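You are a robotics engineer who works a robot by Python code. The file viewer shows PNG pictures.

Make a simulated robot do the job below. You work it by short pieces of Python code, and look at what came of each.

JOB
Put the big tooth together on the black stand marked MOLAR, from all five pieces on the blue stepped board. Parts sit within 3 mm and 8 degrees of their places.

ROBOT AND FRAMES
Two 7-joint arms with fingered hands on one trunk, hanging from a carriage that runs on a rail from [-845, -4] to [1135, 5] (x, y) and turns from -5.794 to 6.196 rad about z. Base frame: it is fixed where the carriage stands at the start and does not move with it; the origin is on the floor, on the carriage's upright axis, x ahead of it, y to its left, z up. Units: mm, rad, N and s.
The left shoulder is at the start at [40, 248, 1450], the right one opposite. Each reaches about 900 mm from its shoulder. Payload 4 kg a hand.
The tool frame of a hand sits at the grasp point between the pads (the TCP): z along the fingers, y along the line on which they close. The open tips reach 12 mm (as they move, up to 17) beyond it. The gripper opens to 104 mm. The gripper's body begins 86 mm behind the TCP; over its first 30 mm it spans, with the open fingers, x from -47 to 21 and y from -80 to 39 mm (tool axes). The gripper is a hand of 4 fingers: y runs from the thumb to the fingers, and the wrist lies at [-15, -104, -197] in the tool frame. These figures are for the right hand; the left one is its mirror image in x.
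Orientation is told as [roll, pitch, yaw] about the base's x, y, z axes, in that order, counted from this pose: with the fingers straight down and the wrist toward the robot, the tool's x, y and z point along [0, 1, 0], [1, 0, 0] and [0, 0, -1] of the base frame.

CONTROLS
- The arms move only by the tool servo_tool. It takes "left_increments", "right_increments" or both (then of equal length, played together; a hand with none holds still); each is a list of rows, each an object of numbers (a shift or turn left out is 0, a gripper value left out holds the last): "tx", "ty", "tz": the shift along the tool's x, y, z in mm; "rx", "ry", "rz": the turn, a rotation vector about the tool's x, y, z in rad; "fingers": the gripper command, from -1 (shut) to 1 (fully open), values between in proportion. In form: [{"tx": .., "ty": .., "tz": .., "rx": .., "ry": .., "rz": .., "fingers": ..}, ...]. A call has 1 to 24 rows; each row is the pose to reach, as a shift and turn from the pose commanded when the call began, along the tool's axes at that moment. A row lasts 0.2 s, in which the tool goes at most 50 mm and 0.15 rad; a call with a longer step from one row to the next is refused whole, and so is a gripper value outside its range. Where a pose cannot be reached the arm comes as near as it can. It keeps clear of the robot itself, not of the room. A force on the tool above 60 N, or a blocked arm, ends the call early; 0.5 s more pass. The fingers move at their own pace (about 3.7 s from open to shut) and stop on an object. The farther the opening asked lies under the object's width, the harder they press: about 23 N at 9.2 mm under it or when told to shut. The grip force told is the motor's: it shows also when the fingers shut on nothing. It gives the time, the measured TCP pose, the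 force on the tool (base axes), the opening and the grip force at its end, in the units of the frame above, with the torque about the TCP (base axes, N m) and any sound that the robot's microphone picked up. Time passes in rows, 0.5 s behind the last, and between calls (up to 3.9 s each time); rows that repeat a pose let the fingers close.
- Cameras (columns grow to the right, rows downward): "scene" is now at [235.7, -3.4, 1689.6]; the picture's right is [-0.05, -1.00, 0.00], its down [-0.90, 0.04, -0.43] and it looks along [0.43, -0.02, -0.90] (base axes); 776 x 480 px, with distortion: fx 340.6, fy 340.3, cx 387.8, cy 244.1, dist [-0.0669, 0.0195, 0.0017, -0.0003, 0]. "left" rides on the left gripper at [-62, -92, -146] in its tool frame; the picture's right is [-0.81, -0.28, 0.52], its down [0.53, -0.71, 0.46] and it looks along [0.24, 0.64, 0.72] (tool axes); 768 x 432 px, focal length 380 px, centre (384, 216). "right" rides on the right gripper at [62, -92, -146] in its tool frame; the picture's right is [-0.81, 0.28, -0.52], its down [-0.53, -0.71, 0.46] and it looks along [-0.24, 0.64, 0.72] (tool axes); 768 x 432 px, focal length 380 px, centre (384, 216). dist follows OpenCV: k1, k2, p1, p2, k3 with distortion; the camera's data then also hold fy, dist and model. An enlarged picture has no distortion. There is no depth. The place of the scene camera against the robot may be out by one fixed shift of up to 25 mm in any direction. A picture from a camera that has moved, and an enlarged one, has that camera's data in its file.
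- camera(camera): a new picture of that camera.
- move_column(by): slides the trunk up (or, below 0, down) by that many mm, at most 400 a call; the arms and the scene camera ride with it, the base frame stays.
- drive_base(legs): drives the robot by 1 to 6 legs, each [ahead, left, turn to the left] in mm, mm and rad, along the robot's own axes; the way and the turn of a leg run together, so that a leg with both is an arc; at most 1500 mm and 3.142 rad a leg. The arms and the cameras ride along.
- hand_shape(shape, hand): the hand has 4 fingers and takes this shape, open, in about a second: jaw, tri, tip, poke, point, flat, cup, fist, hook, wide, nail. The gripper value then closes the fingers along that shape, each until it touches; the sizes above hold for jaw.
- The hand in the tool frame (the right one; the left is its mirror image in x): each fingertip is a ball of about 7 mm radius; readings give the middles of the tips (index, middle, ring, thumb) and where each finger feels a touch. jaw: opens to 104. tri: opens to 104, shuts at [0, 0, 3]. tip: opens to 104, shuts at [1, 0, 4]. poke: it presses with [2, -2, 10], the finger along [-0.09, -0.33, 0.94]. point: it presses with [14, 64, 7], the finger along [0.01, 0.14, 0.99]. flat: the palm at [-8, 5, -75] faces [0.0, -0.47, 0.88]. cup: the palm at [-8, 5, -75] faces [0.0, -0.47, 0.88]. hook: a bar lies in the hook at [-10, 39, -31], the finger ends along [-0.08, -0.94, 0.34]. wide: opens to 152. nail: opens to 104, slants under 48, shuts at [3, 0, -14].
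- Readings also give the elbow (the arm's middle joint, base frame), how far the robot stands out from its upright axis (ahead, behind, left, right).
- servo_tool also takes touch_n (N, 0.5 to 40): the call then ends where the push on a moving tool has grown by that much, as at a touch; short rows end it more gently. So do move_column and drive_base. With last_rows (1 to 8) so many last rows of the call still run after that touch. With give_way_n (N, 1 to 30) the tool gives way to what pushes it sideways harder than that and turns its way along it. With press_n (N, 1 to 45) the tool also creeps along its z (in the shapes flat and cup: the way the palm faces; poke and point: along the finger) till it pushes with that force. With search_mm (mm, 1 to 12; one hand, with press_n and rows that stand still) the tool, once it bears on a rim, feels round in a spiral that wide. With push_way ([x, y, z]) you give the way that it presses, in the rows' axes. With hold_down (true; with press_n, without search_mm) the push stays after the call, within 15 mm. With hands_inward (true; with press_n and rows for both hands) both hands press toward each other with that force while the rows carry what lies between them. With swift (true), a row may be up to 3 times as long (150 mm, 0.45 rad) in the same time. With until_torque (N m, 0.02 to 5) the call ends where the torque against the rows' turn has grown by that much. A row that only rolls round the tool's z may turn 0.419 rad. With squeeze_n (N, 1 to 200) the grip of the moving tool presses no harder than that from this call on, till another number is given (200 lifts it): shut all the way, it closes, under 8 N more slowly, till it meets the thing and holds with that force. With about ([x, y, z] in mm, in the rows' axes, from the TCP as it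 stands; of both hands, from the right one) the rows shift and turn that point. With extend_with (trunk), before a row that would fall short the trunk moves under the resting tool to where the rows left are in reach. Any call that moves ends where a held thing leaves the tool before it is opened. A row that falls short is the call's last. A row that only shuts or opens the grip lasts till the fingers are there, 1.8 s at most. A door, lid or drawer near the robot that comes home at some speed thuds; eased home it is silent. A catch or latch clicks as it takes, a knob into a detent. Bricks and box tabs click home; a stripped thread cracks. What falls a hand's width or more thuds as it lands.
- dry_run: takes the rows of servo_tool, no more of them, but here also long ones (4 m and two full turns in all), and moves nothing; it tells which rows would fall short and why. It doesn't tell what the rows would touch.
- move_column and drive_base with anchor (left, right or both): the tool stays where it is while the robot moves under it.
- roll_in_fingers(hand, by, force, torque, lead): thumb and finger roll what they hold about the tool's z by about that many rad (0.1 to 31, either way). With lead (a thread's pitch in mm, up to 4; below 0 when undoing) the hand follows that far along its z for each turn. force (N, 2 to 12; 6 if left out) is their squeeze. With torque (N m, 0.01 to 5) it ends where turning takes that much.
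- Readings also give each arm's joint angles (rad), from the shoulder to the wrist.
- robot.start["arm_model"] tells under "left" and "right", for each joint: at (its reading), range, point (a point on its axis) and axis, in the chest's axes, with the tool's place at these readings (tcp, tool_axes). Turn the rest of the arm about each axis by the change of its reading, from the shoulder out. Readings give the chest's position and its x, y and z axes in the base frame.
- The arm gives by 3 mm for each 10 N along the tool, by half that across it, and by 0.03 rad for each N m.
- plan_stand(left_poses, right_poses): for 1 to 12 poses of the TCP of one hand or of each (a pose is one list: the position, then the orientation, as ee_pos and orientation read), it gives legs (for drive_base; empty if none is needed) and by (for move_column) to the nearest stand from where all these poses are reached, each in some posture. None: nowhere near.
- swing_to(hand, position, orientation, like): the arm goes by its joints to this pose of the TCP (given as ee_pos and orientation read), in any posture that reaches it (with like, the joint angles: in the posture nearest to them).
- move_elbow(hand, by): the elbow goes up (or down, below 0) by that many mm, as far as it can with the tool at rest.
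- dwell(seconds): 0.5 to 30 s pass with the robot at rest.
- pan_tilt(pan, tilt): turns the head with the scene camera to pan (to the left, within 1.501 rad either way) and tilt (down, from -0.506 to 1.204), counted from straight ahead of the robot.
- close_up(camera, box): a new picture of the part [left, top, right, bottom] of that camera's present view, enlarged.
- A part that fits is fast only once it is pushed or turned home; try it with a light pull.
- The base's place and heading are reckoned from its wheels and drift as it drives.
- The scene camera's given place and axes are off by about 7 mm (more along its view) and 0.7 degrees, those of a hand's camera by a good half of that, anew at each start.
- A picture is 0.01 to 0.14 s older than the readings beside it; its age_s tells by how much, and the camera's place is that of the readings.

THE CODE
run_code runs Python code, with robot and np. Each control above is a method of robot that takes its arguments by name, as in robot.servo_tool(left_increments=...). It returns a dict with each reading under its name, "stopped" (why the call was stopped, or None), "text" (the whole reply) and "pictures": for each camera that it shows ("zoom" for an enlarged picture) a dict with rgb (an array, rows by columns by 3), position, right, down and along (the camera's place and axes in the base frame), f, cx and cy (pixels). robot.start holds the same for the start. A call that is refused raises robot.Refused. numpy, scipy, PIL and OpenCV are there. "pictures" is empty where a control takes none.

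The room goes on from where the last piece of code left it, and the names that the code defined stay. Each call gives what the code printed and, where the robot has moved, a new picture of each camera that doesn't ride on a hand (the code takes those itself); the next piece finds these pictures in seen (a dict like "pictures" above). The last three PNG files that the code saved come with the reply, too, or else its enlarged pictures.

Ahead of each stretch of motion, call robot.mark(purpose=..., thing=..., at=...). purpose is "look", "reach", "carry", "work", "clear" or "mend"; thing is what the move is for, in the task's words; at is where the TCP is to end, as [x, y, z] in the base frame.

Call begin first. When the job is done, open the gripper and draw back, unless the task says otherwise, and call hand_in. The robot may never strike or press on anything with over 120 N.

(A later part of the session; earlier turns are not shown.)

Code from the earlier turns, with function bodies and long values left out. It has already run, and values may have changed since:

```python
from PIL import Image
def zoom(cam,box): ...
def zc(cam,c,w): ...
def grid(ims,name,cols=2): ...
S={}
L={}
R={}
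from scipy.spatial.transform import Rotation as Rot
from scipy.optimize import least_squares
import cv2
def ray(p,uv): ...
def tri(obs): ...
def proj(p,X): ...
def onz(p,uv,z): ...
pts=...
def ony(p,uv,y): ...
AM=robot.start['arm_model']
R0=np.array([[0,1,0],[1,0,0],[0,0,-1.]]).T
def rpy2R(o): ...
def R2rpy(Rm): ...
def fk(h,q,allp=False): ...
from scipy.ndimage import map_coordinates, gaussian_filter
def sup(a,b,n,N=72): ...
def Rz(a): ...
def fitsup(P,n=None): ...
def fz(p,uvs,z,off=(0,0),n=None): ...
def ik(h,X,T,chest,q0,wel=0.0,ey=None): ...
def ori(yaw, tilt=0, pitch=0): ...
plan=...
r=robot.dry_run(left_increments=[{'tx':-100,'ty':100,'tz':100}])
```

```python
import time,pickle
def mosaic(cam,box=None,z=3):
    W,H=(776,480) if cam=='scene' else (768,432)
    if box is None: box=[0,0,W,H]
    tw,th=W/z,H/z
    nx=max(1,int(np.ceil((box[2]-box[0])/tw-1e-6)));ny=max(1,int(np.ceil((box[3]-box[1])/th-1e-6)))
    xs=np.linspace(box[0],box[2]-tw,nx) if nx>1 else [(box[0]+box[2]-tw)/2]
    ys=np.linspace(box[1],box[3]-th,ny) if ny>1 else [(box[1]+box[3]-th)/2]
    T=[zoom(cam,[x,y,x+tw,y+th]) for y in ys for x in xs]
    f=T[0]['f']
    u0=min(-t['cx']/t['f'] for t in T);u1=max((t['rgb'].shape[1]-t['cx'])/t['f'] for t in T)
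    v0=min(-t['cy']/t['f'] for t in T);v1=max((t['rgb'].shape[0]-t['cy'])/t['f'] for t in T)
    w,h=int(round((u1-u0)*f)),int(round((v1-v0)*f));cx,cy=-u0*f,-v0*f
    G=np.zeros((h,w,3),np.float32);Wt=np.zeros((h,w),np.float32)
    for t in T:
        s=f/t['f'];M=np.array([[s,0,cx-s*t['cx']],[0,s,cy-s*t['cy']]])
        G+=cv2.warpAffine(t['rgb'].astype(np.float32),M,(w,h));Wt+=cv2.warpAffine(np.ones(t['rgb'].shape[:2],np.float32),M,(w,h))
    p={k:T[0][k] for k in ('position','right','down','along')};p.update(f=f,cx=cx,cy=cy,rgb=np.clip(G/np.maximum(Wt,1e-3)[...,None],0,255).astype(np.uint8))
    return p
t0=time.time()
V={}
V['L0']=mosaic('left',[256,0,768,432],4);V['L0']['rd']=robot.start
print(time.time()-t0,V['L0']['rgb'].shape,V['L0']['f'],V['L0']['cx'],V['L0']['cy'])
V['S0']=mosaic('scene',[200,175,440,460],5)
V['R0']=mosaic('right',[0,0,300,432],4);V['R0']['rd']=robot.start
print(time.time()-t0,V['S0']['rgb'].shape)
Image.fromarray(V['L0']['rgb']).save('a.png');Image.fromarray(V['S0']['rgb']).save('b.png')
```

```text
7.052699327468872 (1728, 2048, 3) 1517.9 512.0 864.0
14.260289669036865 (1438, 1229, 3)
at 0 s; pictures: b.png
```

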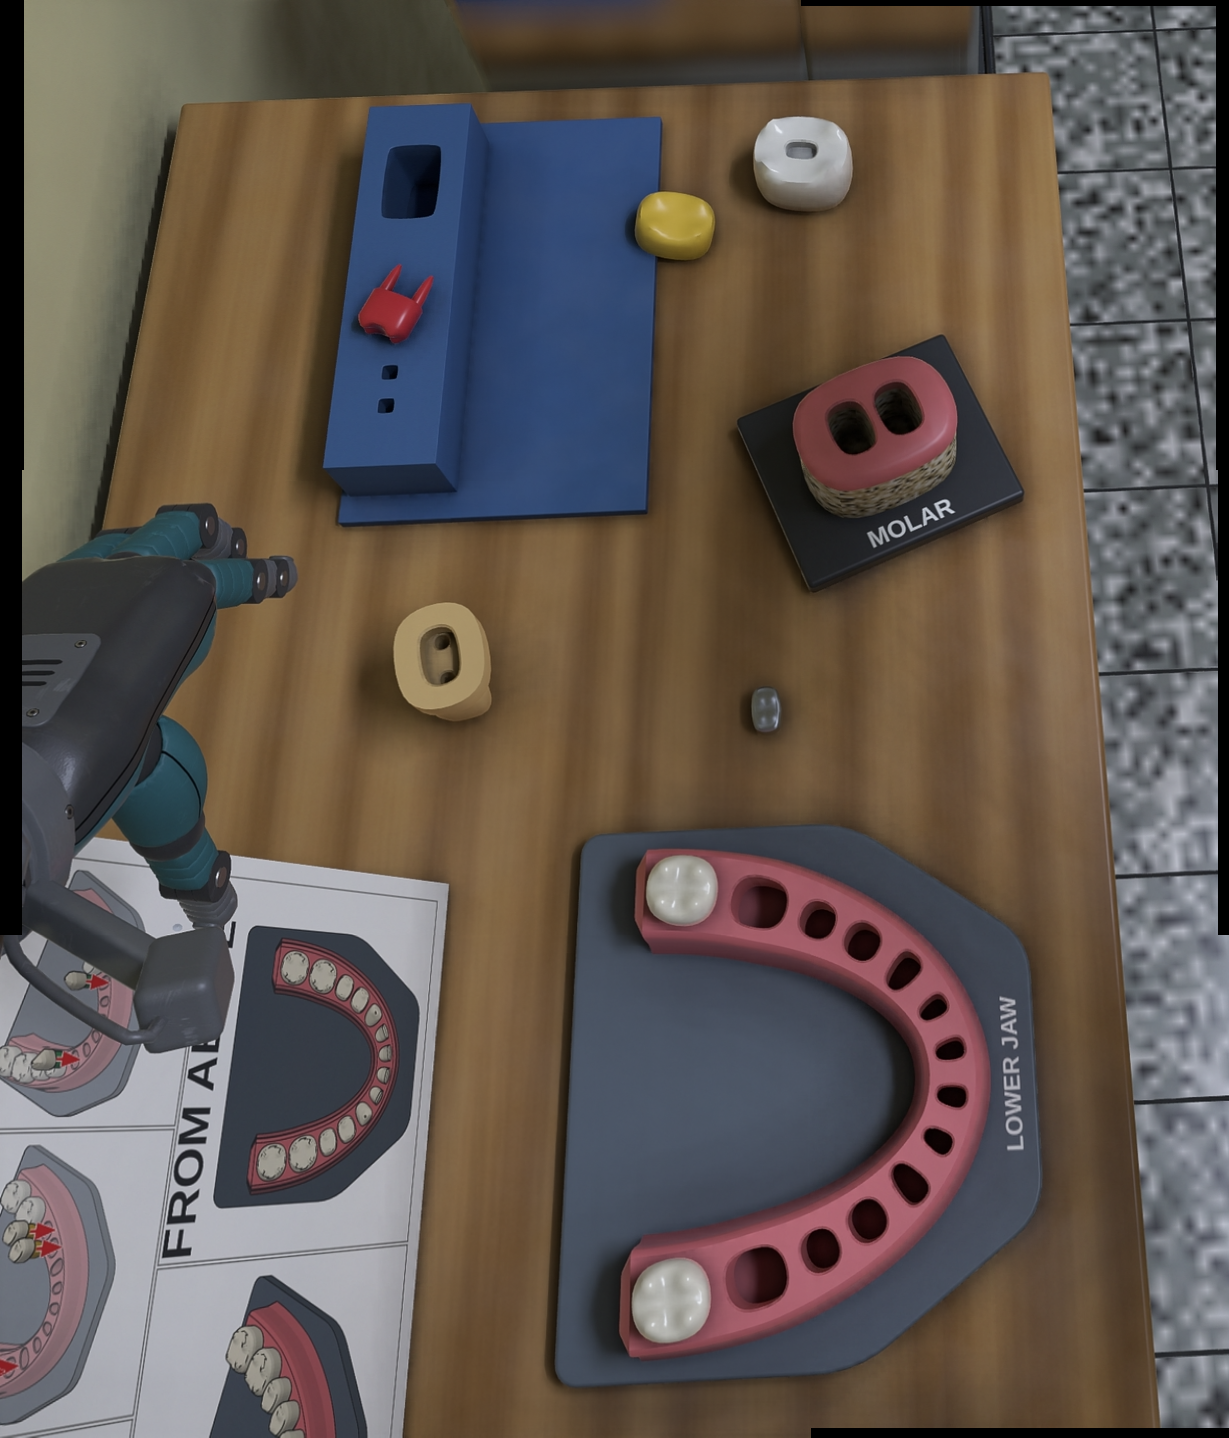

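```python
from scipy.spatial.transform import Slerp
CMD={'X':np.array([385.2,250.8,1101.3]),'T':R0.copy()}
LAST={'r':robot.start}
LOG=[]
def g2f(g): return float(np.clip(g/52-1,-1,1))
def show(r):
    LAST['r']=r;LOG.append((r,CMD['X'].copy(),CMD['T'].copy()))
    T=rpy2R(r['left_orientation'])
    print('t',r['t'],'stopped:',r['stopped'])
    print(' pos',r['left_ee_pos'],'meas-cmd',np.array(r['left_ee_pos'])-CMD['X'],'rot err deg',np.degrees(Rot.from_matrix(T@CMD['T'].T).as_rotvec()))
    print(' F',r['left_ft_force'],'M',r['left_wrist_torque'],'gap',r['left_finger_gap'],'grip',r['left_grasp_force'],'tips',r['left_fingertips'])
    print(' q',r['left_joint angles'],'elbow',r['left_elbow'],'out',r['stands out'],'chest',r['chest position'])
    for k in r:
        if k not in robot.start and not k.startswith('right'): print(' +',k,r[k])
def row(X,T,f=None):
    d=CMD['T'].T@(np.asarray(X,float)-CMD['X']);w=Rot.from_matrix(CMD['T'].T@T).as_rotvec()
    o=dict(tx=float(d[0]),ty=float(d[1]),tz=float(d[2]),rx=float(w[0]),ry=float(w[1]),rz=float(w[2]))
    if f is not None:o['fingers']=float(f)
    return o
def path(X,T=None,via=(),vmax=40,wmax=0.13,rs=(0,1),nmin=2):
    # Bezier path through control points, eased at both ends
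    from math import comb
    T=CMD['T'] if T is None else T
    C=np.array([CMD['X']]+[np.asarray(v,float) for v in via]+[np.asarray(X,float)]);n=len(C)-1
    s=np.linspace(0,1,400);P=sum(comb(n,k)*(s**k*(1-s)**(n-k))[:,None]*C[k] for k in range(n+1))
    w=Rot.from_matrix(T@CMD['T'].T).as_rotvec();a=np.clip((s-rs[0])/(rs[1]-rs[0]),0,1)
    if rs!=(0,1): a=a*a*(3-2*a)
    c=np.r_[0,np.cumsum(np.maximum(np.linalg.norm(np.diff(P,axis=0),axis=1)/vmax,np.diff(a)*np.linalg.norm(w)/wmax)+1e-9)]
    for N in range(nmin,200):
        v=np.minimum(1,np.minimum((np.arange(N)+1)/2.5,(N-np.arange(N))/3))
        if v.sum()>=c[-1]:break
    si=np.interp(np.cumsum(v)/v.sum()*c[-1],c,s)
    return [(np.array([np.interp(u,s,P[:,k]) for k in range(3)]),Rot.from_rotvec(w*np.interp(u,s,a)).as_matrix()@CMD['T']) for u in si]
def run(ps,gap=None,dry=False,gfrom=0,**kw):
    rows=[row(X,T,None if (gap is None or i<gfrom) else g2f(gap)) for i,(X,T) in enumerate(ps)]
    if dry:
        print(len(rows),robot.dry_run(left_increments=rows)['text']);return
    r=robot.servo_tool(left_increments=rows,**kw)
    CMD['X'],CMD['T']=ps[-1][0].copy(),ps[-1][1].copy()
    show(r)
    if r['stopped'] or 'press_n' in kw or 'give_way_n' in kw:
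        CMD['X']=np.array(r['left_ee_pos'],float)
    return r
def snap(name,box=[256,0,768,432],z=4):
    V[name]=mosaic('left',box,z);V[name]['rd']=LAST['r'];V[name]['cmd']=(CMD['X'].copy(),CMD['T'].copy());return V[name]
def save(p,name,s=1.0,crop=None):
    im=p['rgb'] if isinstance(p,dict) else p
    if crop is not None: im=im[crop[1]:crop[3],crop[0]:crop[2]]
    if s!=1: im=cv2.resize(im,None,fx=s,fy=s,interpolation=cv2.INTER_AREA if s<1 else cv2.INTER_CUBIC)
    Image.fromarray(im).save(name)
robot.mark(purpose='reach',thing='root piece of the big tooth',at=[463,243,888])
show(robot.hand_shape(shape='tri',hand='left'))
ps=path([463,241,925],ori(13),via=[[460,242,1020]])
run(ps,dry=True)
r=run(ps,gap=76)
snap('L1');save(V['L1'],'a.png',0.5)
```

```text
t 0.9 stopped: None
 pos [385.7, 250.7, 1101.6] meas-cmd [ 0.5 -0.1  0.3] rot err deg [0.   0.11 0.  ]
 F [0.0, -0.4, -0.7] M [-0.02, 0.02, 0.03] gap 102.3 grip 0.0 tips [[-9.3, 57.2, 3.2], [9.2, 59.1, 4.1], [25.6, -7.8, -50.6], [0.2, -59.1, 2.9]]
 q [-0.312, 0.463, -0.056, 2.459, 0.213, -1.445, 0.393] elbow [-23.2, 392.2, 1164.4] out [666.0, 96.0, 463.0, 412.0] chest [-0.4, -0.1, 1450.4]
7 every row is in reach
left fingertips at the last pose, as now bent (base frame): [[521.0, 245.0, 921.0], [518.0, 263.0, 920.0], [449.0, 264.0, 975.0], [405.0, 228.0, 922.0]]
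t 2.8 stopped: None
 pos [459.5, 242.0, 924.7] meas-cmd [-3.5  1.  -0.3] rot err deg [-0.04  0.17  0.06]
 F [0.8, -0.4, -0.2] M [0.02, -0.03, 0.02] gap 74.7 grip 0.1 tips [[-8.4, 45.1, 4.4], [8.3, 45.4, 3.6], [25.3, -7.2, -54.8], [0.5, -46.2, 2.4]]
 q [-0.175, 0.255, -0.218, 1.854, -0.127, -1.066, 0.581] elbow [14.2, 322.9, 1133.8] out [666.0, 94.0, 390.0, 412.0] chest [-0.5, -0.1, 1450.4]
 + left joints allow a turn about the tool's z of [4.014, -0.873]
at 3 s; pictures: scene, a.png
```

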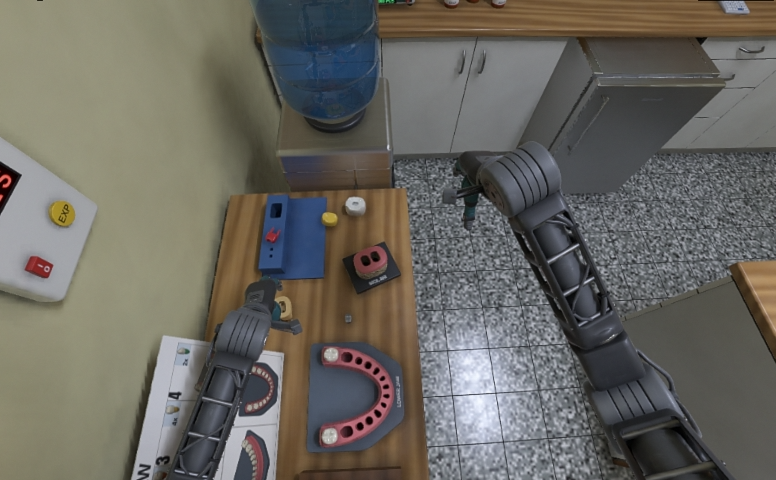

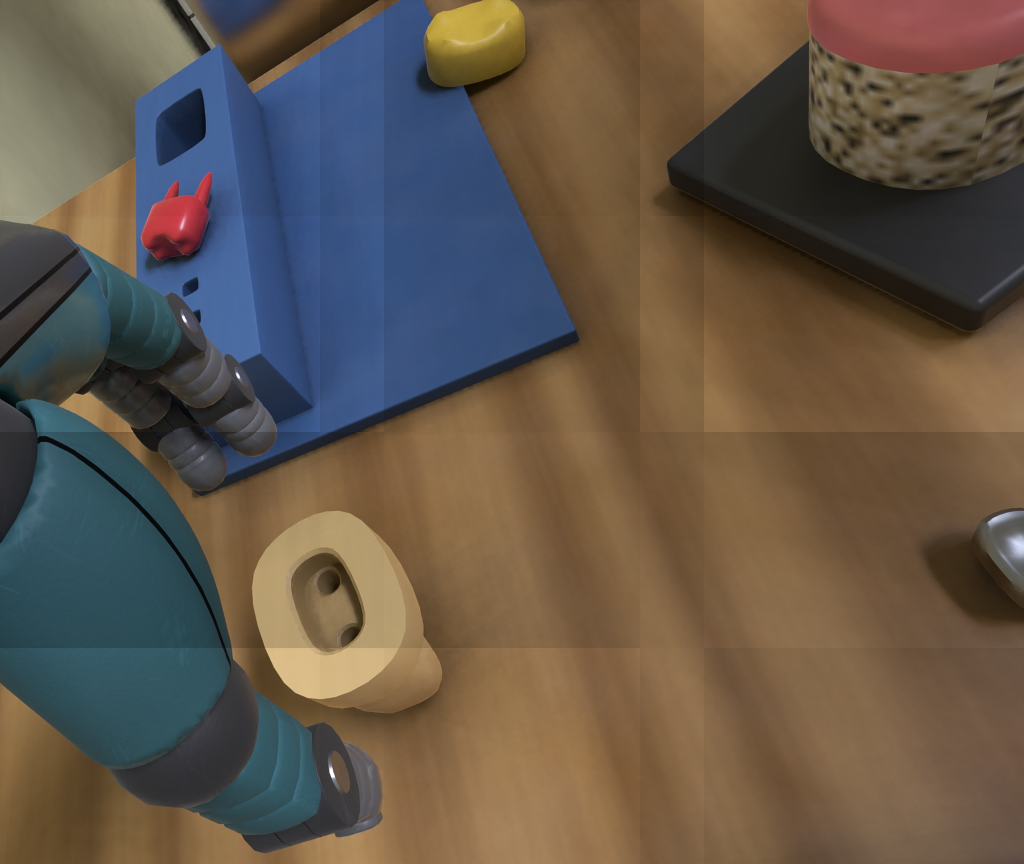

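```python
def camR(p): return np.stack([p['right'],p['down'],p['along']],1)
for k in ('L0','L1'):
    p=V[k];r=p['rd'];T=rpy2R(r['left_orientation'])
    print(k,p['position'],T.T@(p['position']-r['left_ee_pos']));print((T.T@camR(p)).round(4).tolist())
    x,t=fk('left',r['left_joint angles']);print(' fk',x+r['chest position'],r['left_ee_pos'])
rr=robot.camera(camera='left');print(rr['text'],rr['pictures']['left']['position'])
print(LAST['r']['text'])
save(V['L0'],'a.png',0.75)
save(V['L1'],'b.png',1.5,[250,700,1000,1728])
```

```text
L0 [ 293.5  188.  1246.5] [ -62.7   -92.49 -144.72]
[[-0.8108, 0.532, 0.2438], [-0.2732, -0.7125, 0.6462], [0.5175, 0.4574, 0.7231]]
 fk [ 385.26  251.23 1101.52] [385.7, 250.7, 1101.6]
L1 [ 386.   161.  1070.2] [ -62.29  -90.34 -145.23]
[[-0.8117, 0.5318, 0.2413], [-0.2751, -0.7126, 0.6454], [0.5152, 0.4575, 0.7247]]
 fk [459.65 242.15 924.84] [459.5, 242.0, 924.7]
taken [ 386.   161.  1070.2]
t: 2.8
left_ee_pos: [459.5, 242.0, 924.7]
left_orientation: [0.0, 0.003, 0.228]
left_ft_force: [0.8, -0.4, -0.2]
left_wrist_torque: [0.02, -0.03, 0.02]
left_finger_gap: 74.7
left_grasp_force: 0.1
left_shape: tri
left_fingertips: [[-8.4, 45.1, 4.4], [8.3, 45.4, 3.6], [25.3, -7.2, -54.8], [0.5, -46.2, 2.4]]
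left_joint angles: [-0.175, 0.255, -0.218, 1.854, -0.127, -1.066, 0.581]
left_elbow: [14.2, 322.9, 1133.8]
right_ee_pos: [590.0, -159.0, 1161.3]
right_orientation: [-0.001, -0.001, 0.0]
right_ft_force: [0.3, 0.3, 0.7]
right_wrist_torque: [0.01, -0.01, -0.01]
right_finger_gap: 103.8
right_grasp_force: 0.2
right_shape: jaw
right_fingertips: [[6.6, 57.6, 3.3], [-10.5, 58.5, 4.5], [-27.7, 58.9, 0.2], [-0.4, -59.5, 1.2]]
right_joint angles: [0.527, 0.325, -0.456, 1.833, 0.234, -1.576, 0.506]
right_elbow: [220.6, -339.5, 1190.7]
left joints allow a turn about the tool's z of: [4.014, -0.873]
trunk travel left (down, up): [-572.0, 191.0]
robot x, y, heading: [-2.7, -1.8, 0.0]
stands out: [666.0, 94.0, 390.0, 412.0]
chest position: [-0.5, -0.1, 1450.4]
chest axes: [[1.0, 0.0, -0.0001], [0.0, 1.0, 0.0], [0.0001, 0.0, 1.0]]
head pan, tilt: [-0.045, 1.124]
at 3 s; pictures: a.png, b.png
```

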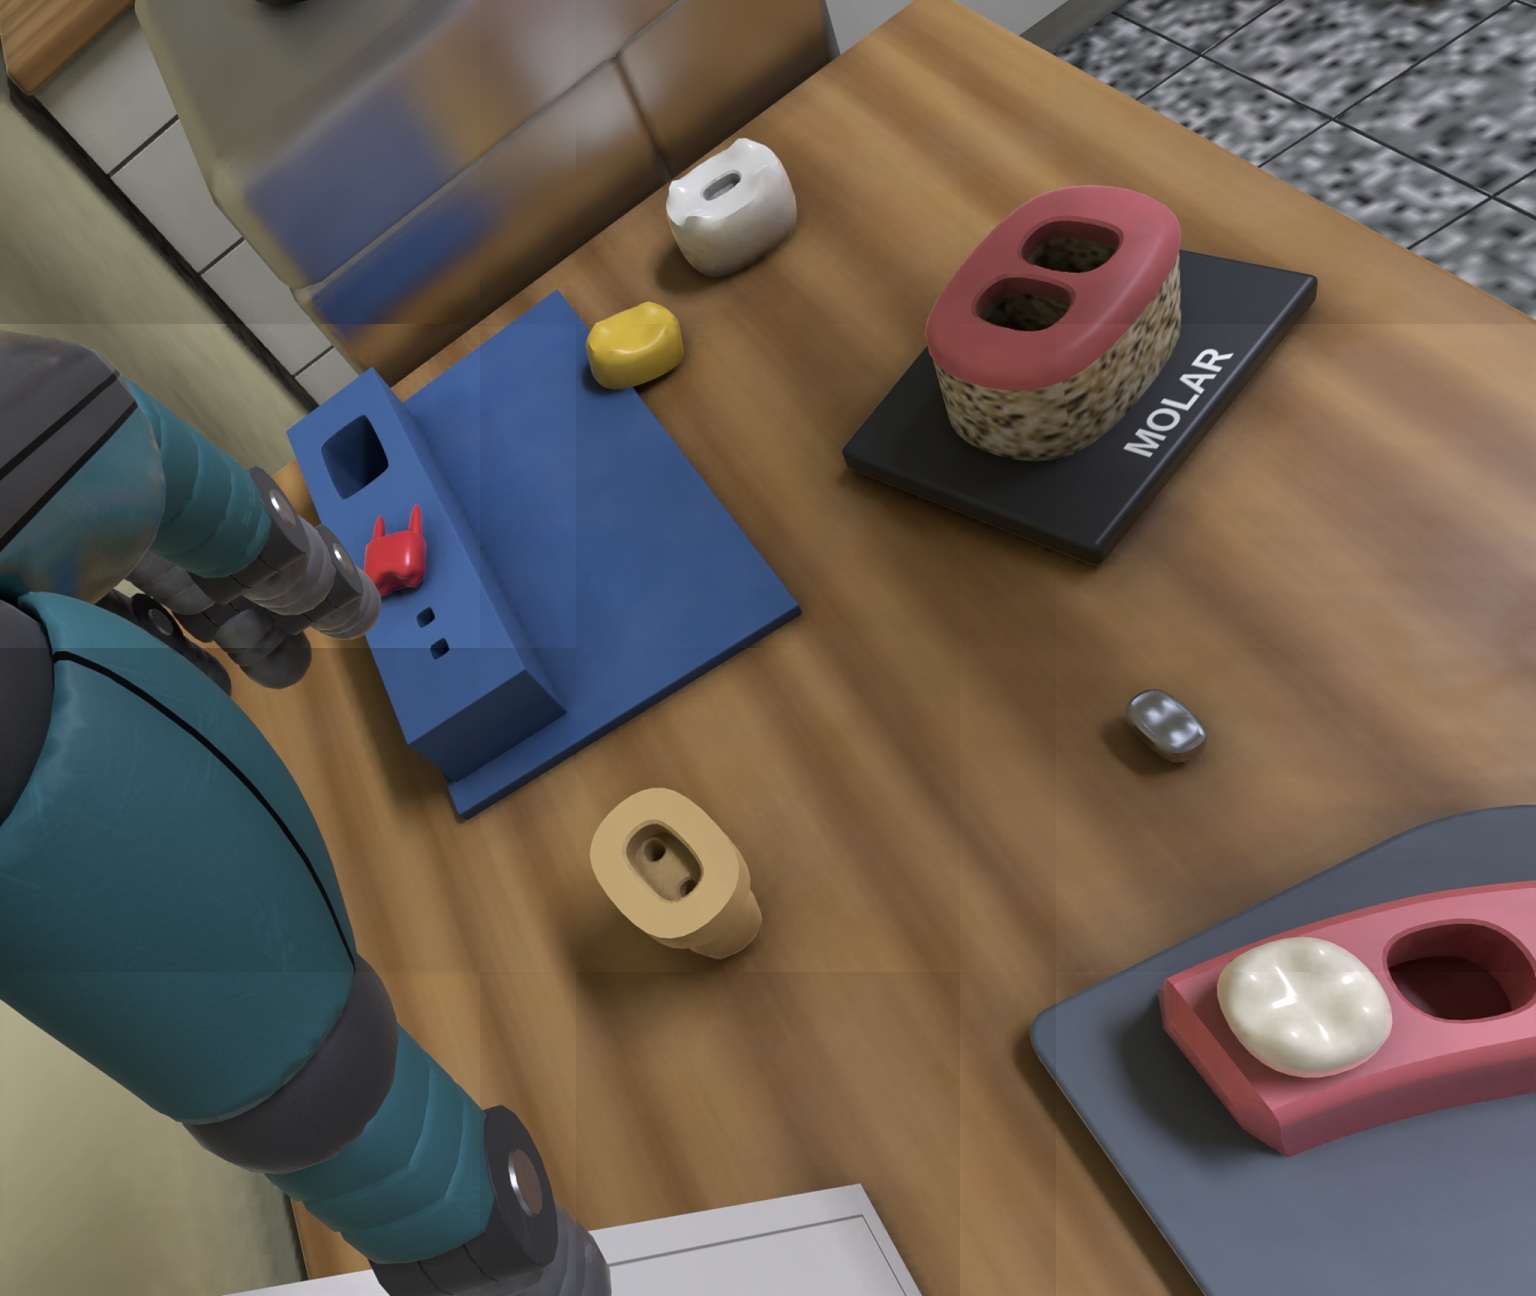

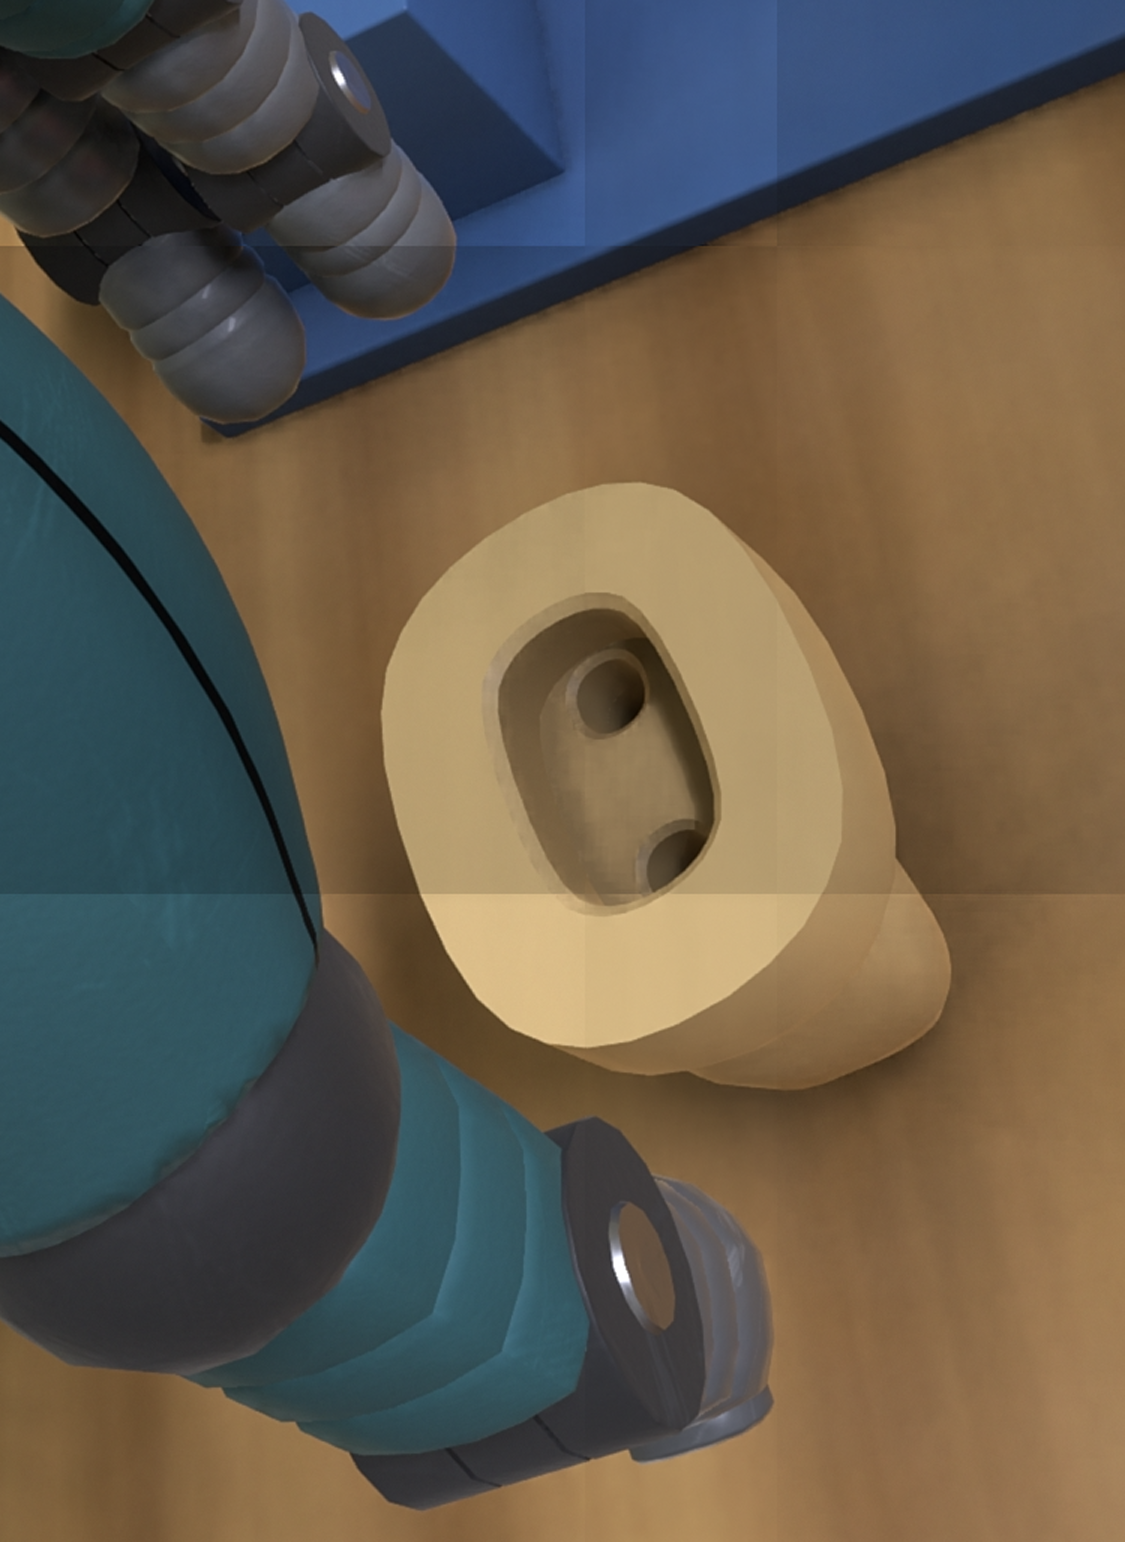

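```python
def orth(M):
    u,s,vt=np.linalg.svd(M);return u@vt
P={'cL':np.zeros(6),'cS':np.zeros(6),'cR':np.zeros(6),
   'board':np.array([555.7,154.4,832,0,260,168.]),      # near right corner, yaw, length, width
   'step':np.array([15.,104,43,229,59]),
   'stand':np.array([582,26,894,23.,26.7,16.2,12.1,2.7]),
   'root':np.array([463.3,243,888,0,0,13.]),'rootd':np.array([26.5,21.6,2.65,15.8,10.4,3.2])}
PRI={'cL':(np.zeros(6),np.array([3,3,4,.35,.35,.35])),'cR':(np.zeros(6),np.array([3,3,4,.35,.35,.35])),'cS':(np.zeros(6),np.array([12,12,15,.7,.7,.7]))}
def cam(k,P=None):
    P=P or globals()['P'];p=V[k];c=P['c'+k[0]]
    if 'R_' not in p: p['R_']=orth(camR(p))
    Rm=p['R_'];pos=p['position']+Rm@c[:3];Rm=Rm@cv2.Rodrigues(np.radians(c[3:]))[0]
    if 'v'+k in P:
        c=P['v'+k];pos=pos+c[:3];Rm=cv2.Rodrigues(np.radians(c[3:]))[0]@Rm
    return dict(position=pos,right=Rm[:,0],down=Rm[:,1],along=Rm[:,2],f=p['f'],cx=p['cx']-0.5,cy=p['cy']-0.5,rgb=p['rgb'])
def pose(v): return np.array(v[:3]),Rz(np.radians(v[5]))@cv2.Rodrigues(np.radians([v[3],v[4],0.]))[0]
def place(v,Q): X,Rm=pose(v);return X+np.asarray(Q)@Rm.T
def seg(a,b,N=24): return np.array(a,float)+np.linspace(.04,.96,N)[:,None]*(np.array(b,float)-a)
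def bp(P): b=P['board'];return [b[0],b[1],b[2],0,0,b[3]]
def sp(P): b=P['stand'];return [b[0],b[1],b[2],0,0,b[3]]
CUR={
'bR':lambda P:place(bp(P),seg([0,0,0],[P['board'][4],0,0])),
'bN':lambda P:place(bp(P),seg([0,0,0],[0,P['board'][5],0])),
'bF':lambda P:place(bp(P),seg([P['board'][4],0,0],[P['board'][4],85,0],12)),
'sR':lambda P:place(bp(P),P['step'][:3]+seg([0,0,0],[P['step'][3],0,0])),
'sL':lambda P:place(bp(P),P['step'][:3]+seg([0,P['step'][4],0],[P['step'][3],P['step'][4],0])),
'sN':lambda P:place(bp(P),P['step'][:3]+seg([0,0,0],[0,P['step'][4],0],12)),
'sF':lambda P:place(bp(P),P['step'][:3]+seg([P['step'][3],0,0],[P['step'][3],P['step'][4],0],12)),
'k1':lambda P:place(sp(P),sup(*P['stand'][5:8],36)+[0,P['stand'][4]/2,0]),
'k2':lambda P:place(sp(P),sup(*P['stand'][5:8],36)-[0,P['stand'][4]/2,0]),
'rt':lambda P:place(P['root'],sup(*P['rootd'][:3],48)),
'rc':lambda P:place(P['root'],sup(*P['rootd'][3:6],36)),
}
def solve(keys,fun,loss='soft_l1',fs=1.0,verbose=True):
    n=[len(P[k]) for k in keys];ix=np.r_[0,np.cumsum(n)]
    def un(x):
        Q=dict(P)
        for i,k in enumerate(keys):Q[k]=x[ix[i]:ix[i+1]]
        return Q
    def f(x):
        Q=un(x);e=np.concatenate([np.ravel(a) for a in fun(Q)])
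        if loss=='cauchy': e=np.sign(e)*fs*np.sqrt(np.log1p((e/fs)**2))
        elif loss=='soft_l1': e=np.sign(e)*fs*np.sqrt(2*(np.sqrt(1+(e/fs)**2)-1))
        return np.concatenate([e]+[(Q[k]-PRI[k][0])/PRI[k][1] for k in keys if k in PRI])
    x0=np.concatenate([P[k] for k in keys]).astype(float)
    def jac(x):
        f0=f(x);return np.stack([(f(x+1e-3*np.eye(len(x))[i])-f0)/1e-3 for i in range(len(x))],1)
    r=least_squares(f,x0,jac=jac,max_nfev=40)
    P.update(un(r.x));sd=np.sqrt(np.diag(np.linalg.pinv(r.jac.T@r.jac)))
    if verbose:
        print('rms',np.sqrt(np.mean(r.fun**2)).round(2),len(r.fun))
        for i,k in enumerate(keys):print(' ',k,P[k],'+-',sd[ix[i]:ix[i+1]])
def cv(p,uv,k): # pixel of zoom p -> pixel of mosaic k
    q=V[k];return ((uv[0]-p['cx'])/p['f']*q['f']+q['cx'],(uv[1]-p['cy'])/p['f']*q['f']+q['cy'])
def which(p):
    return min(('S0','L0','R0'),key=lambda k:np.linalg.norm(V[k]['position']-p['position']))
OBS={n:[(which(p),cv(p,uv,which(p))) for p,uv in o] for n,o in pts.items() if n not in('fill','yellow','standFL','standFR','standNL','standNR')}
for n,uv in dict(boardNR=(577,334),stepNR=(260,354),stepFL=(136,100),stepFR=(219,45),sq1=(191,287),pulptipL=(177,181),pulptipR=(211,173),roottop=(326,600)).items():
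    OBS[n].append(('L1',(uv[0]*2,uv[1]*2)))
def fpts(Q):
    C={k:cam(k,Q) for k in ('S0','L0','R0','L1')};e=[]
    for n,o in OBS.items():
        X,_=tri([(C[k],uv) for k,uv in o]);e+=[(proj(C[k],X)-uv)/1.5 for k,uv in o]
    return e
solve(['cL','cS','cR'],fpts)
for n,o in OBS.items(): print(n,*tri([(cam(k),uv) for k,uv in o]))
```

```text
rms 0.38 98
  cL [-2.61  1.27  3.83  0.34 -0.12  0.04] +- [2.33 2.31 2.62 0.14 0.15 0.27]
  cS [-0.41 -4.63 -1.92  0.29 -0.18 -0.49] +- [4.7  4.99 5.06 0.31 0.29 0.28]
  cR [ 1.24  0.56 -0.45  0.1   0.09 -0.02] +- [2.62 2.35 2.95 0.26 0.27 0.28]
holeL [583.01  40.38 892.04] [0.09 0.05 0.05]
holeR [593.07  15.3  892.56] [0.2  0.21 0.02]
boardFR [823.52 160.52 828.31] [0.12 0.09 0.05]
boardNR [565.08 157.71 825.37] [0.29 0.29 0.02]
boardNL [564.06 327.2  825.02] [0.48 0.48]
stepNL [579.67 322.91 868.86] [0.26 0.26]
stepNR [578.41 262.66 871.78] [0.49 0.09 0.43]
stepFL [806.74 323.38 872.9 ] [0.37 0.54 0.23]
stepFR [807.26 265.31 872.32] [0.56 0.27 0.33]
sq1 [633.4  293.19 871.41] [0.1  0.18 0.19]
crownhole [778.86  70.47 856.32] [0.06 0.11 0.09]
roottop [471.65 247.81 879.13] [0.16 0.03 0.13]
pulptipL [694.11 290.91 882.22] [0.15 0.32 0.23]
pulptipR [686.98 272.68 881.35] [0.21 0.39 0.22]
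at 3 s; pictures: none, as the robot has not moved
```

```python
def lab(k):
    p=V[k]
    if 'lab' not in p:
        p['lab']=gaussian_filter(cv2.cvtColor(p['rgb'],cv2.COLOR_RGB2LAB).astype(np.float32)*[0.5,1,1],(1,1,0))
    return p['lab']
def edges(k,uv,w,thr=1.2,img=None):
    im=lab(k) if img is None else img
    t=np.gradient(uv,axis=0);t/=np.linalg.norm(t,axis=1)[:,None]+1e-9;n=np.stack([t[:,1],-t[:,0]],1)
    s=np.arange(-w-1,w+1.01,0.5);out=[]
    for i in range(len(uv)):
        q=uv[i]+s[:,None]*n[i]
        if q.min()<3 or q[:,0].max()>im.shape[1]-4 or q[:,1].max()>im.shape[0]-4: continue
        pr=np.mean([np.stack([map_coordinates(im[...,c],[(q+a*t[i])[:,1],(q+a*t[i])[:,0]],order=1) for c in range(im.shape[2])],1) for a in(-2,0,2)],0)
        g=np.linalg.norm(pr[2:]-pr[:-2],axis=1);j=np.argmax(g*(1-0.3*(s[1:-1]/w)**2))
        if g[j]<thr or j==0 or j==len(g)-1 or g[j]<g[j-1]*.97 or g[j]<g[j+1]*.97: continue
        d=np.clip(0.5*(g[j-1]-g[j+1])/(g[j-1]-2*g[j]+g[j+1]-1e-9),-1,1)
        out.append((i,uv[i]+(s[1:-1][j]+0.5*d)*n[i],n[i]))
    if not out: return None
    return np.array([o[0] for o in out]),np.array([o[1] for o in out]),np.array([o[2] for o in out])
E={}
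def cpts(c,Q,C):
    f=CUR[c]
    return f(Q,C) if f.__code__.co_argcount==2 else f(Q)
def track(k,cs,w,thr=1.2,keep=None):
    C=cam(k)
    for c in cs:
        e=edges(k,proj(C,cpts(c,P,C)),w,thr)
        if e is not None and keep is not None:
            m=keep(c,e[1]);e=tuple(a[m] for a in e) if m.any() else None
        if e is None:E.pop((k,c),None)
        else:E[k,c]=e
def fedge(Q,sel=None,sig=1.0):
    C={};cache={};e=[]
    for (k,c),(i,uv,n) in E.items():
        if sel and not sel(k,c):continue
        if k not in C:C[k]=cam(k,Q)
        if CUR[c].__code__.co_argcount==2: X=CUR[c](Q,C[k])
        else:
            if c not in cache:cache[c]=CUR[c](Q)
            X=cache[c]
        e.append(((proj(C[k],X[i])-uv)*n).sum(1)/sig)
    return e
def draw(k,cs,s=1.0,pad=40,crop=True,extra=()):
    C=cam(k);U=[proj(C,cpts(c,P,C)) for c in cs]+[proj(C,x) for x in extra];A=np.concatenate(U);im=V[k]['rgb']
    if crop:
        a=np.maximum(A.min(0)-pad,0).astype(int);b=np.minimum(A.max(0)+pad,im.shape[1::-1]).astype(int)
    else:a=np.zeros(2,int);b=np.array(im.shape[1::-1])
    if s>20: s=s/max(b-a)
    im=cv2.resize(im[a[1]:b[1],a[0]:b[0]],None,fx=s,fy=s,interpolation=cv2.INTER_CUBIC if s>1 else cv2.INTER_AREA).copy()
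    for u in U:
        for q in u: cv2.circle(im,tuple(np.round(((q-a+.5)*s-.5)*8).astype(int)),12,(0,255,0),-1,cv2.LINE_AA,3)
    for c in cs:
        if (k,c) in E:
            for q in E[k,c][1]: cv2.circle(im,tuple(np.round(((q-a+.5)*s-.5)*8).astype(int)),7,(255,0,255),-1,cv2.LINE_AA,3)
    return im
P['board']=np.array([564.5,158.5,826.5,0.4,259,168.]);P['step']=np.array([15.,104,44.5,228,59.5])
P['stand'][:3]=[588,27.8,892.3];P['root'][:3]=[471.6,247.8,879]
BC=['bR','bN','bF','sR','sL','sN','sF']
VC={'S0':BC+['k1','k2','rt'],'L0':BC+['k1','k2','rt'],'L1':BC+['rt'],'R0':['bR','bF','k1','k2']}
for w in (9,4,2.5):
    for k,cs in VC.items(): track(k,[c for c in cs if not(c[0]=='k')],w)
    solve(['cL','cS','cR','board','step','root','rootd'],lambda Q:fedge(Q)+fpts(Q)+[Q['root'][3:5]*10],loss='cauchy',verbose=w<3)
for n,o in OBS.items(): print(n,*tri([(cam(k),uv) for k,uv in o]))
grid([draw(k,VC[k],750) for k in VC],'a.png')
V['S1']=zc('scene',(272,305),110);V['S1r']=zc('scene',(470,195),110)
grid([V['S1'],V['S1r']],'b.png')
```

```text
rms 0.35 550
  cL [-3.49  1.72  7.04  0.4  -0.03  0.54] +- [1.74 1.79 2.22 0.1  0.1  0.17]
  cS [-1.38 -0.36  3.8   0.39 -0.23  0.1 ] +- [2.79 2.68 2.94 0.14 0.18 0.19]
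  cR [ 1.02  0.97 -2.61  0.05  0.03  0.05] +- [2.2  2.04 2.71 0.19 0.21 0.2 ]
  board [565.37 159.16 825.75   0.12 259.4  323.39] +- [   1.71    1.      2.84    0.19    0.57 1360.  ]
  step [ 15.24 104.99  43.7  229.49  59.83] +- [0.3  0.11 0.46 0.44 0.13]
  root [473.27 250.13 878.22  -0.01  -0.    13.05] +- [1.42 0.95 2.76 0.1  0.1  0.35]
  rootd [    26.83     22.02      2.6   79107.44 257671.55 -11977.64] +- [0.07 0.05 0.02 0.   0.   0.  ]
holeL [581.64  42.26 890.51] [0.1  0.06 0.07]
holeR [591.71  17.15 890.56] [0.25 0.25 0.1 ]
boardFR [821.47 160.54 828.53] [0.73 1.1  1.17]
boardNR [565.31 159.47 823.6 ] [0.54 0.43 0.13]
boardNL [566.64 329.04 822.25] [0.57 0.57]
stepNL [581.8  324.15 866.79] [0.23 0.23]
stepNR [579.78 263.88 869.83] [0.42 0.07 0.46]
stepFL [808.93 323.01 870.16] [0.42 0.65 0.32]
stepFR [808.8  264.93 869.47] [0.46 0.13 0.33]
sq1 [635.07 294.02 869.28] [0.09 0.12 0.14]
crownhole [777.29  71.14 855.08] [0.48 0.7  1.11]
roottop [473.02 249.77 877.59] [0.21 0.12 0.12]
pulptipL [695.72 291.24 879.91] [0.11 0.23 0.16]
pulptipR [688.39 273.07 879.05] [0.18 0.35 0.22]
at 3 s; pictures: a.png, b.png
```

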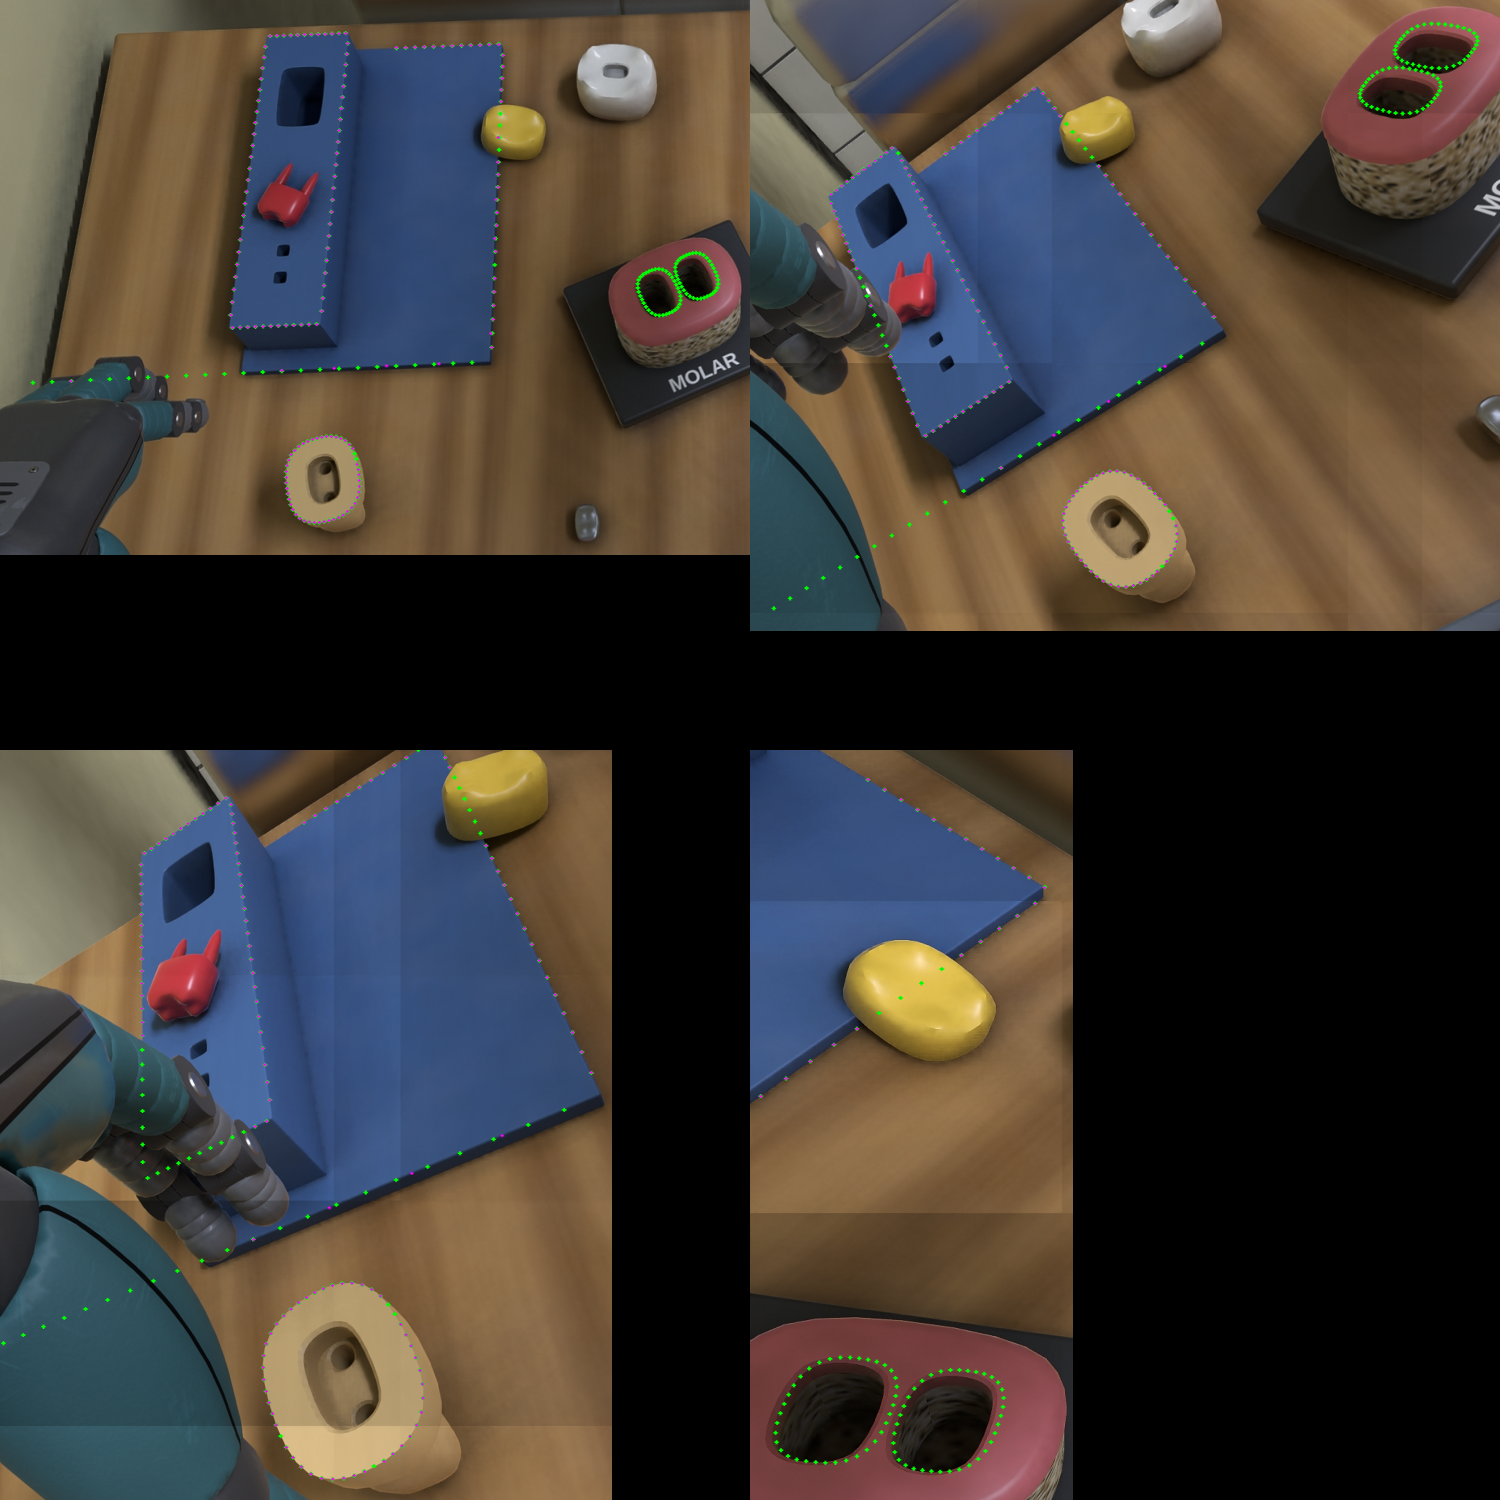

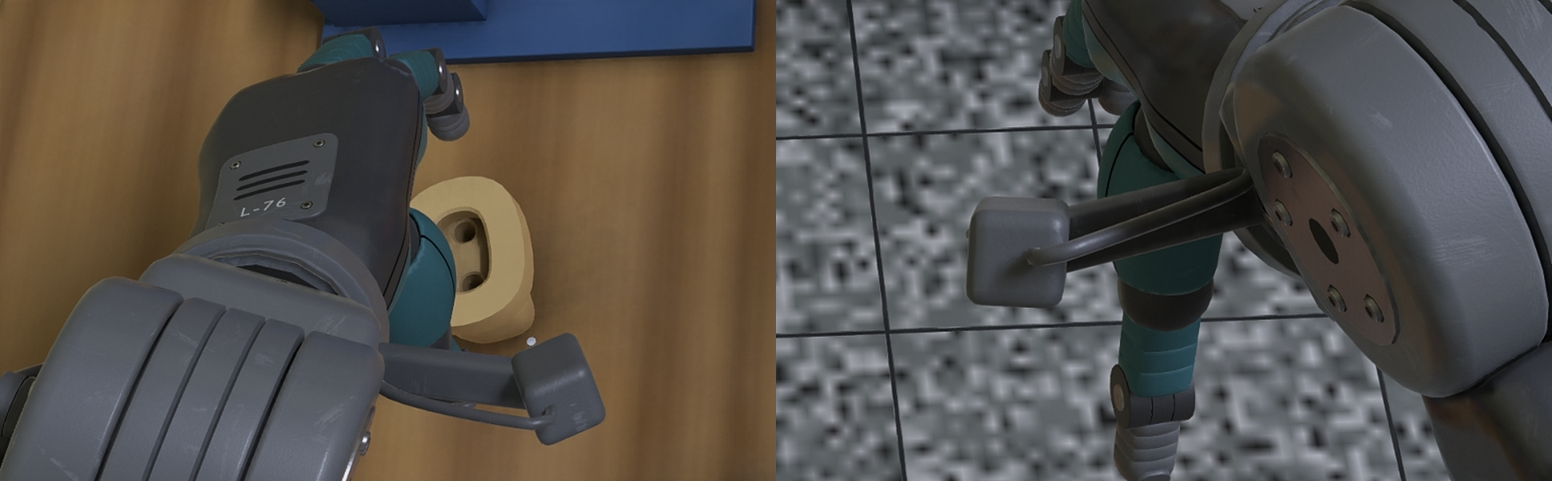

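```python
P['board'][5]=169;P['rootd'][3:]=[15.8,10.4,3.2]
PRI['board']=(P['board'].copy(),np.array([30,30,30,5,5,0.1]));PRI['rootd']=(P['rootd'].copy(),np.array([3,3,.5,2,2,.5]))
# TCP pose from the picture's camera pose
MC={'L':(np.array([-62.5,-92.2,-144.9]),orth(np.array([[-0.8112,0.5319,0.2425],[-0.2742,-0.7128,0.6455],[0.5165,0.457,0.724]]))}
T=rpy2R(robot.start['right_orientation']);MC['R']=(T.T@(V['R0']['position']-robot.start['right_ee_pos']),orth(T.T@camR(V['R0'])))
def tcp(k):
    p=V[k] if isinstance(k,str) else k;t,Rm=MC[k[0] if isinstance(k,str) else 'L']
    T=orth(camR(p))@Rm.T;return p['position']-T@t,T
print(tcp('L0')[0],tcp('L1')[0],np.degrees(R2rpy(tcp('L1')[1])))
def ball(C,X,r,N=36):
    d=X-C['position'];D=np.linalg.norm(d);d=d/D;u=C['right']-d*(d@C['right']);u/=np.linalg.norm(u);v=np.cross(d,u)
    t=np.linspace(0,2*np.pi,N,endpoint=False)[:,None] if np.isscalar(N) else np.radians(np.linspace(N[0],N[1],12))[:,None]
    return X+r/np.sqrt(1-(r/D)**2)*(np.cos(t)*u+np.sin(t)*v)
def tips(k):
    X,T=tcp(k);return X+np.array(V[k]['rd'][('left' if k[0]=='L' else 'right')+'_fingertips'])@T.T
ims=[]
for k,h,js in [('L0','L0',[0,1]),('L1','L1',[0,1]),('L1','L1',[3]),('S0','L0',[0]),('S0','L0',[3]),('S1','L1',[0]),('S1r','R0',[0]),('S1r','R0',[3])]:
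    ims.append(draw(k,[],480,pad=25,extra=[ball(cam(k),tips(h)[j],7) for j in js]))
grid(ims,'a.png',3)
```

```text
Traceback (most recent call last):
  File "code14", line 4
    MC={'L':(np.array([-62.5,-92.2,-144.9]),orth(np.array([[-0.8112,0.5319,0.2425],[-0.2742,-0.7128,0.6455],[0.5165,0.457,0.724]]))}
                                                                                                                                   ^
SyntaxError: closing parenthesis '}' does not match opening parenthesis '('
at 3 s; pictures: none, as the robot has not moved
```

```python
P['board'][5]=169;P['rootd'][3:]=[15.8,10.4,3.2]
PRI['board']=(P['board'].copy(),np.array([30,30,30,5,5,0.1]));PRI['rootd']=(P['rootd'].copy(),np.array([3,3,.5,2,2,.5]))
MC={'L':(np.array([-62.5,-92.2,-144.9]),orth(np.array([[-0.8112,0.5319,0.2425],[-0.2742,-0.7128,0.6455],[0.5165,0.457,0.724]])))}
T=rpy2R(robot.start['right_orientation']);MC['R']=(T.T@(V['R0']['position']-robot.start['right_ee_pos']),orth(T.T@camR(V['R0'])))
def tcp(k):
    p=V[k] if isinstance(k,str) else k;t,Rm=MC[k[0] if isinstance(k,str) else 'L']
    T=orth(camR(p))@Rm.T;return p['position']-T@t,T
print(tcp('L0')[0],tcp('L1')[0],np.degrees(R2rpy(tcp('L1')[1])))
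def ball(C,X,r,N=36):
    d=X-C['position'];D=np.linalg.norm(d);d=d/D;u=C['right']-d*(d@C['right']);u/=np.linalg.norm(u);v=np.cross(d,u)
    t=np.linspace(0,2*np.pi,N,endpoint=False)[:,None] if np.isscalar(N) else np.radians(np.linspace(N[0],N[1],12))[:,None]
    return X+r/np.sqrt(1-(r/D)**2)*(np.cos(t)*u+np.sin(t)*v)
def tips(k):
    X,T=tcp(k);return X+np.array(V[k]['rd'][('left' if k[0]=='L' else 'right')+'_fingertips'])@T.T
ims=[]
for k,h,js in [('L0','L0',[0,1]),('L1','L1',[0,1]),('L1','L1',[3]),('S0','L0',[0]),('S0','L0',[3]),('S1','L1',[0]),('S1r','R0',[0]),('S1r','R0',[3])]:
    ims.append(draw(k,[],480,pad=25,extra=[ball(cam(k),tips(h)[j],7) for j in js]))
grid(ims,'a.png',3)
```

```text
[ 385.55  250.7  1101.59] [461.3  242.37 924.9 ] [-0.08  0.2  13.02]
at 3 s; pictures: a.png
```

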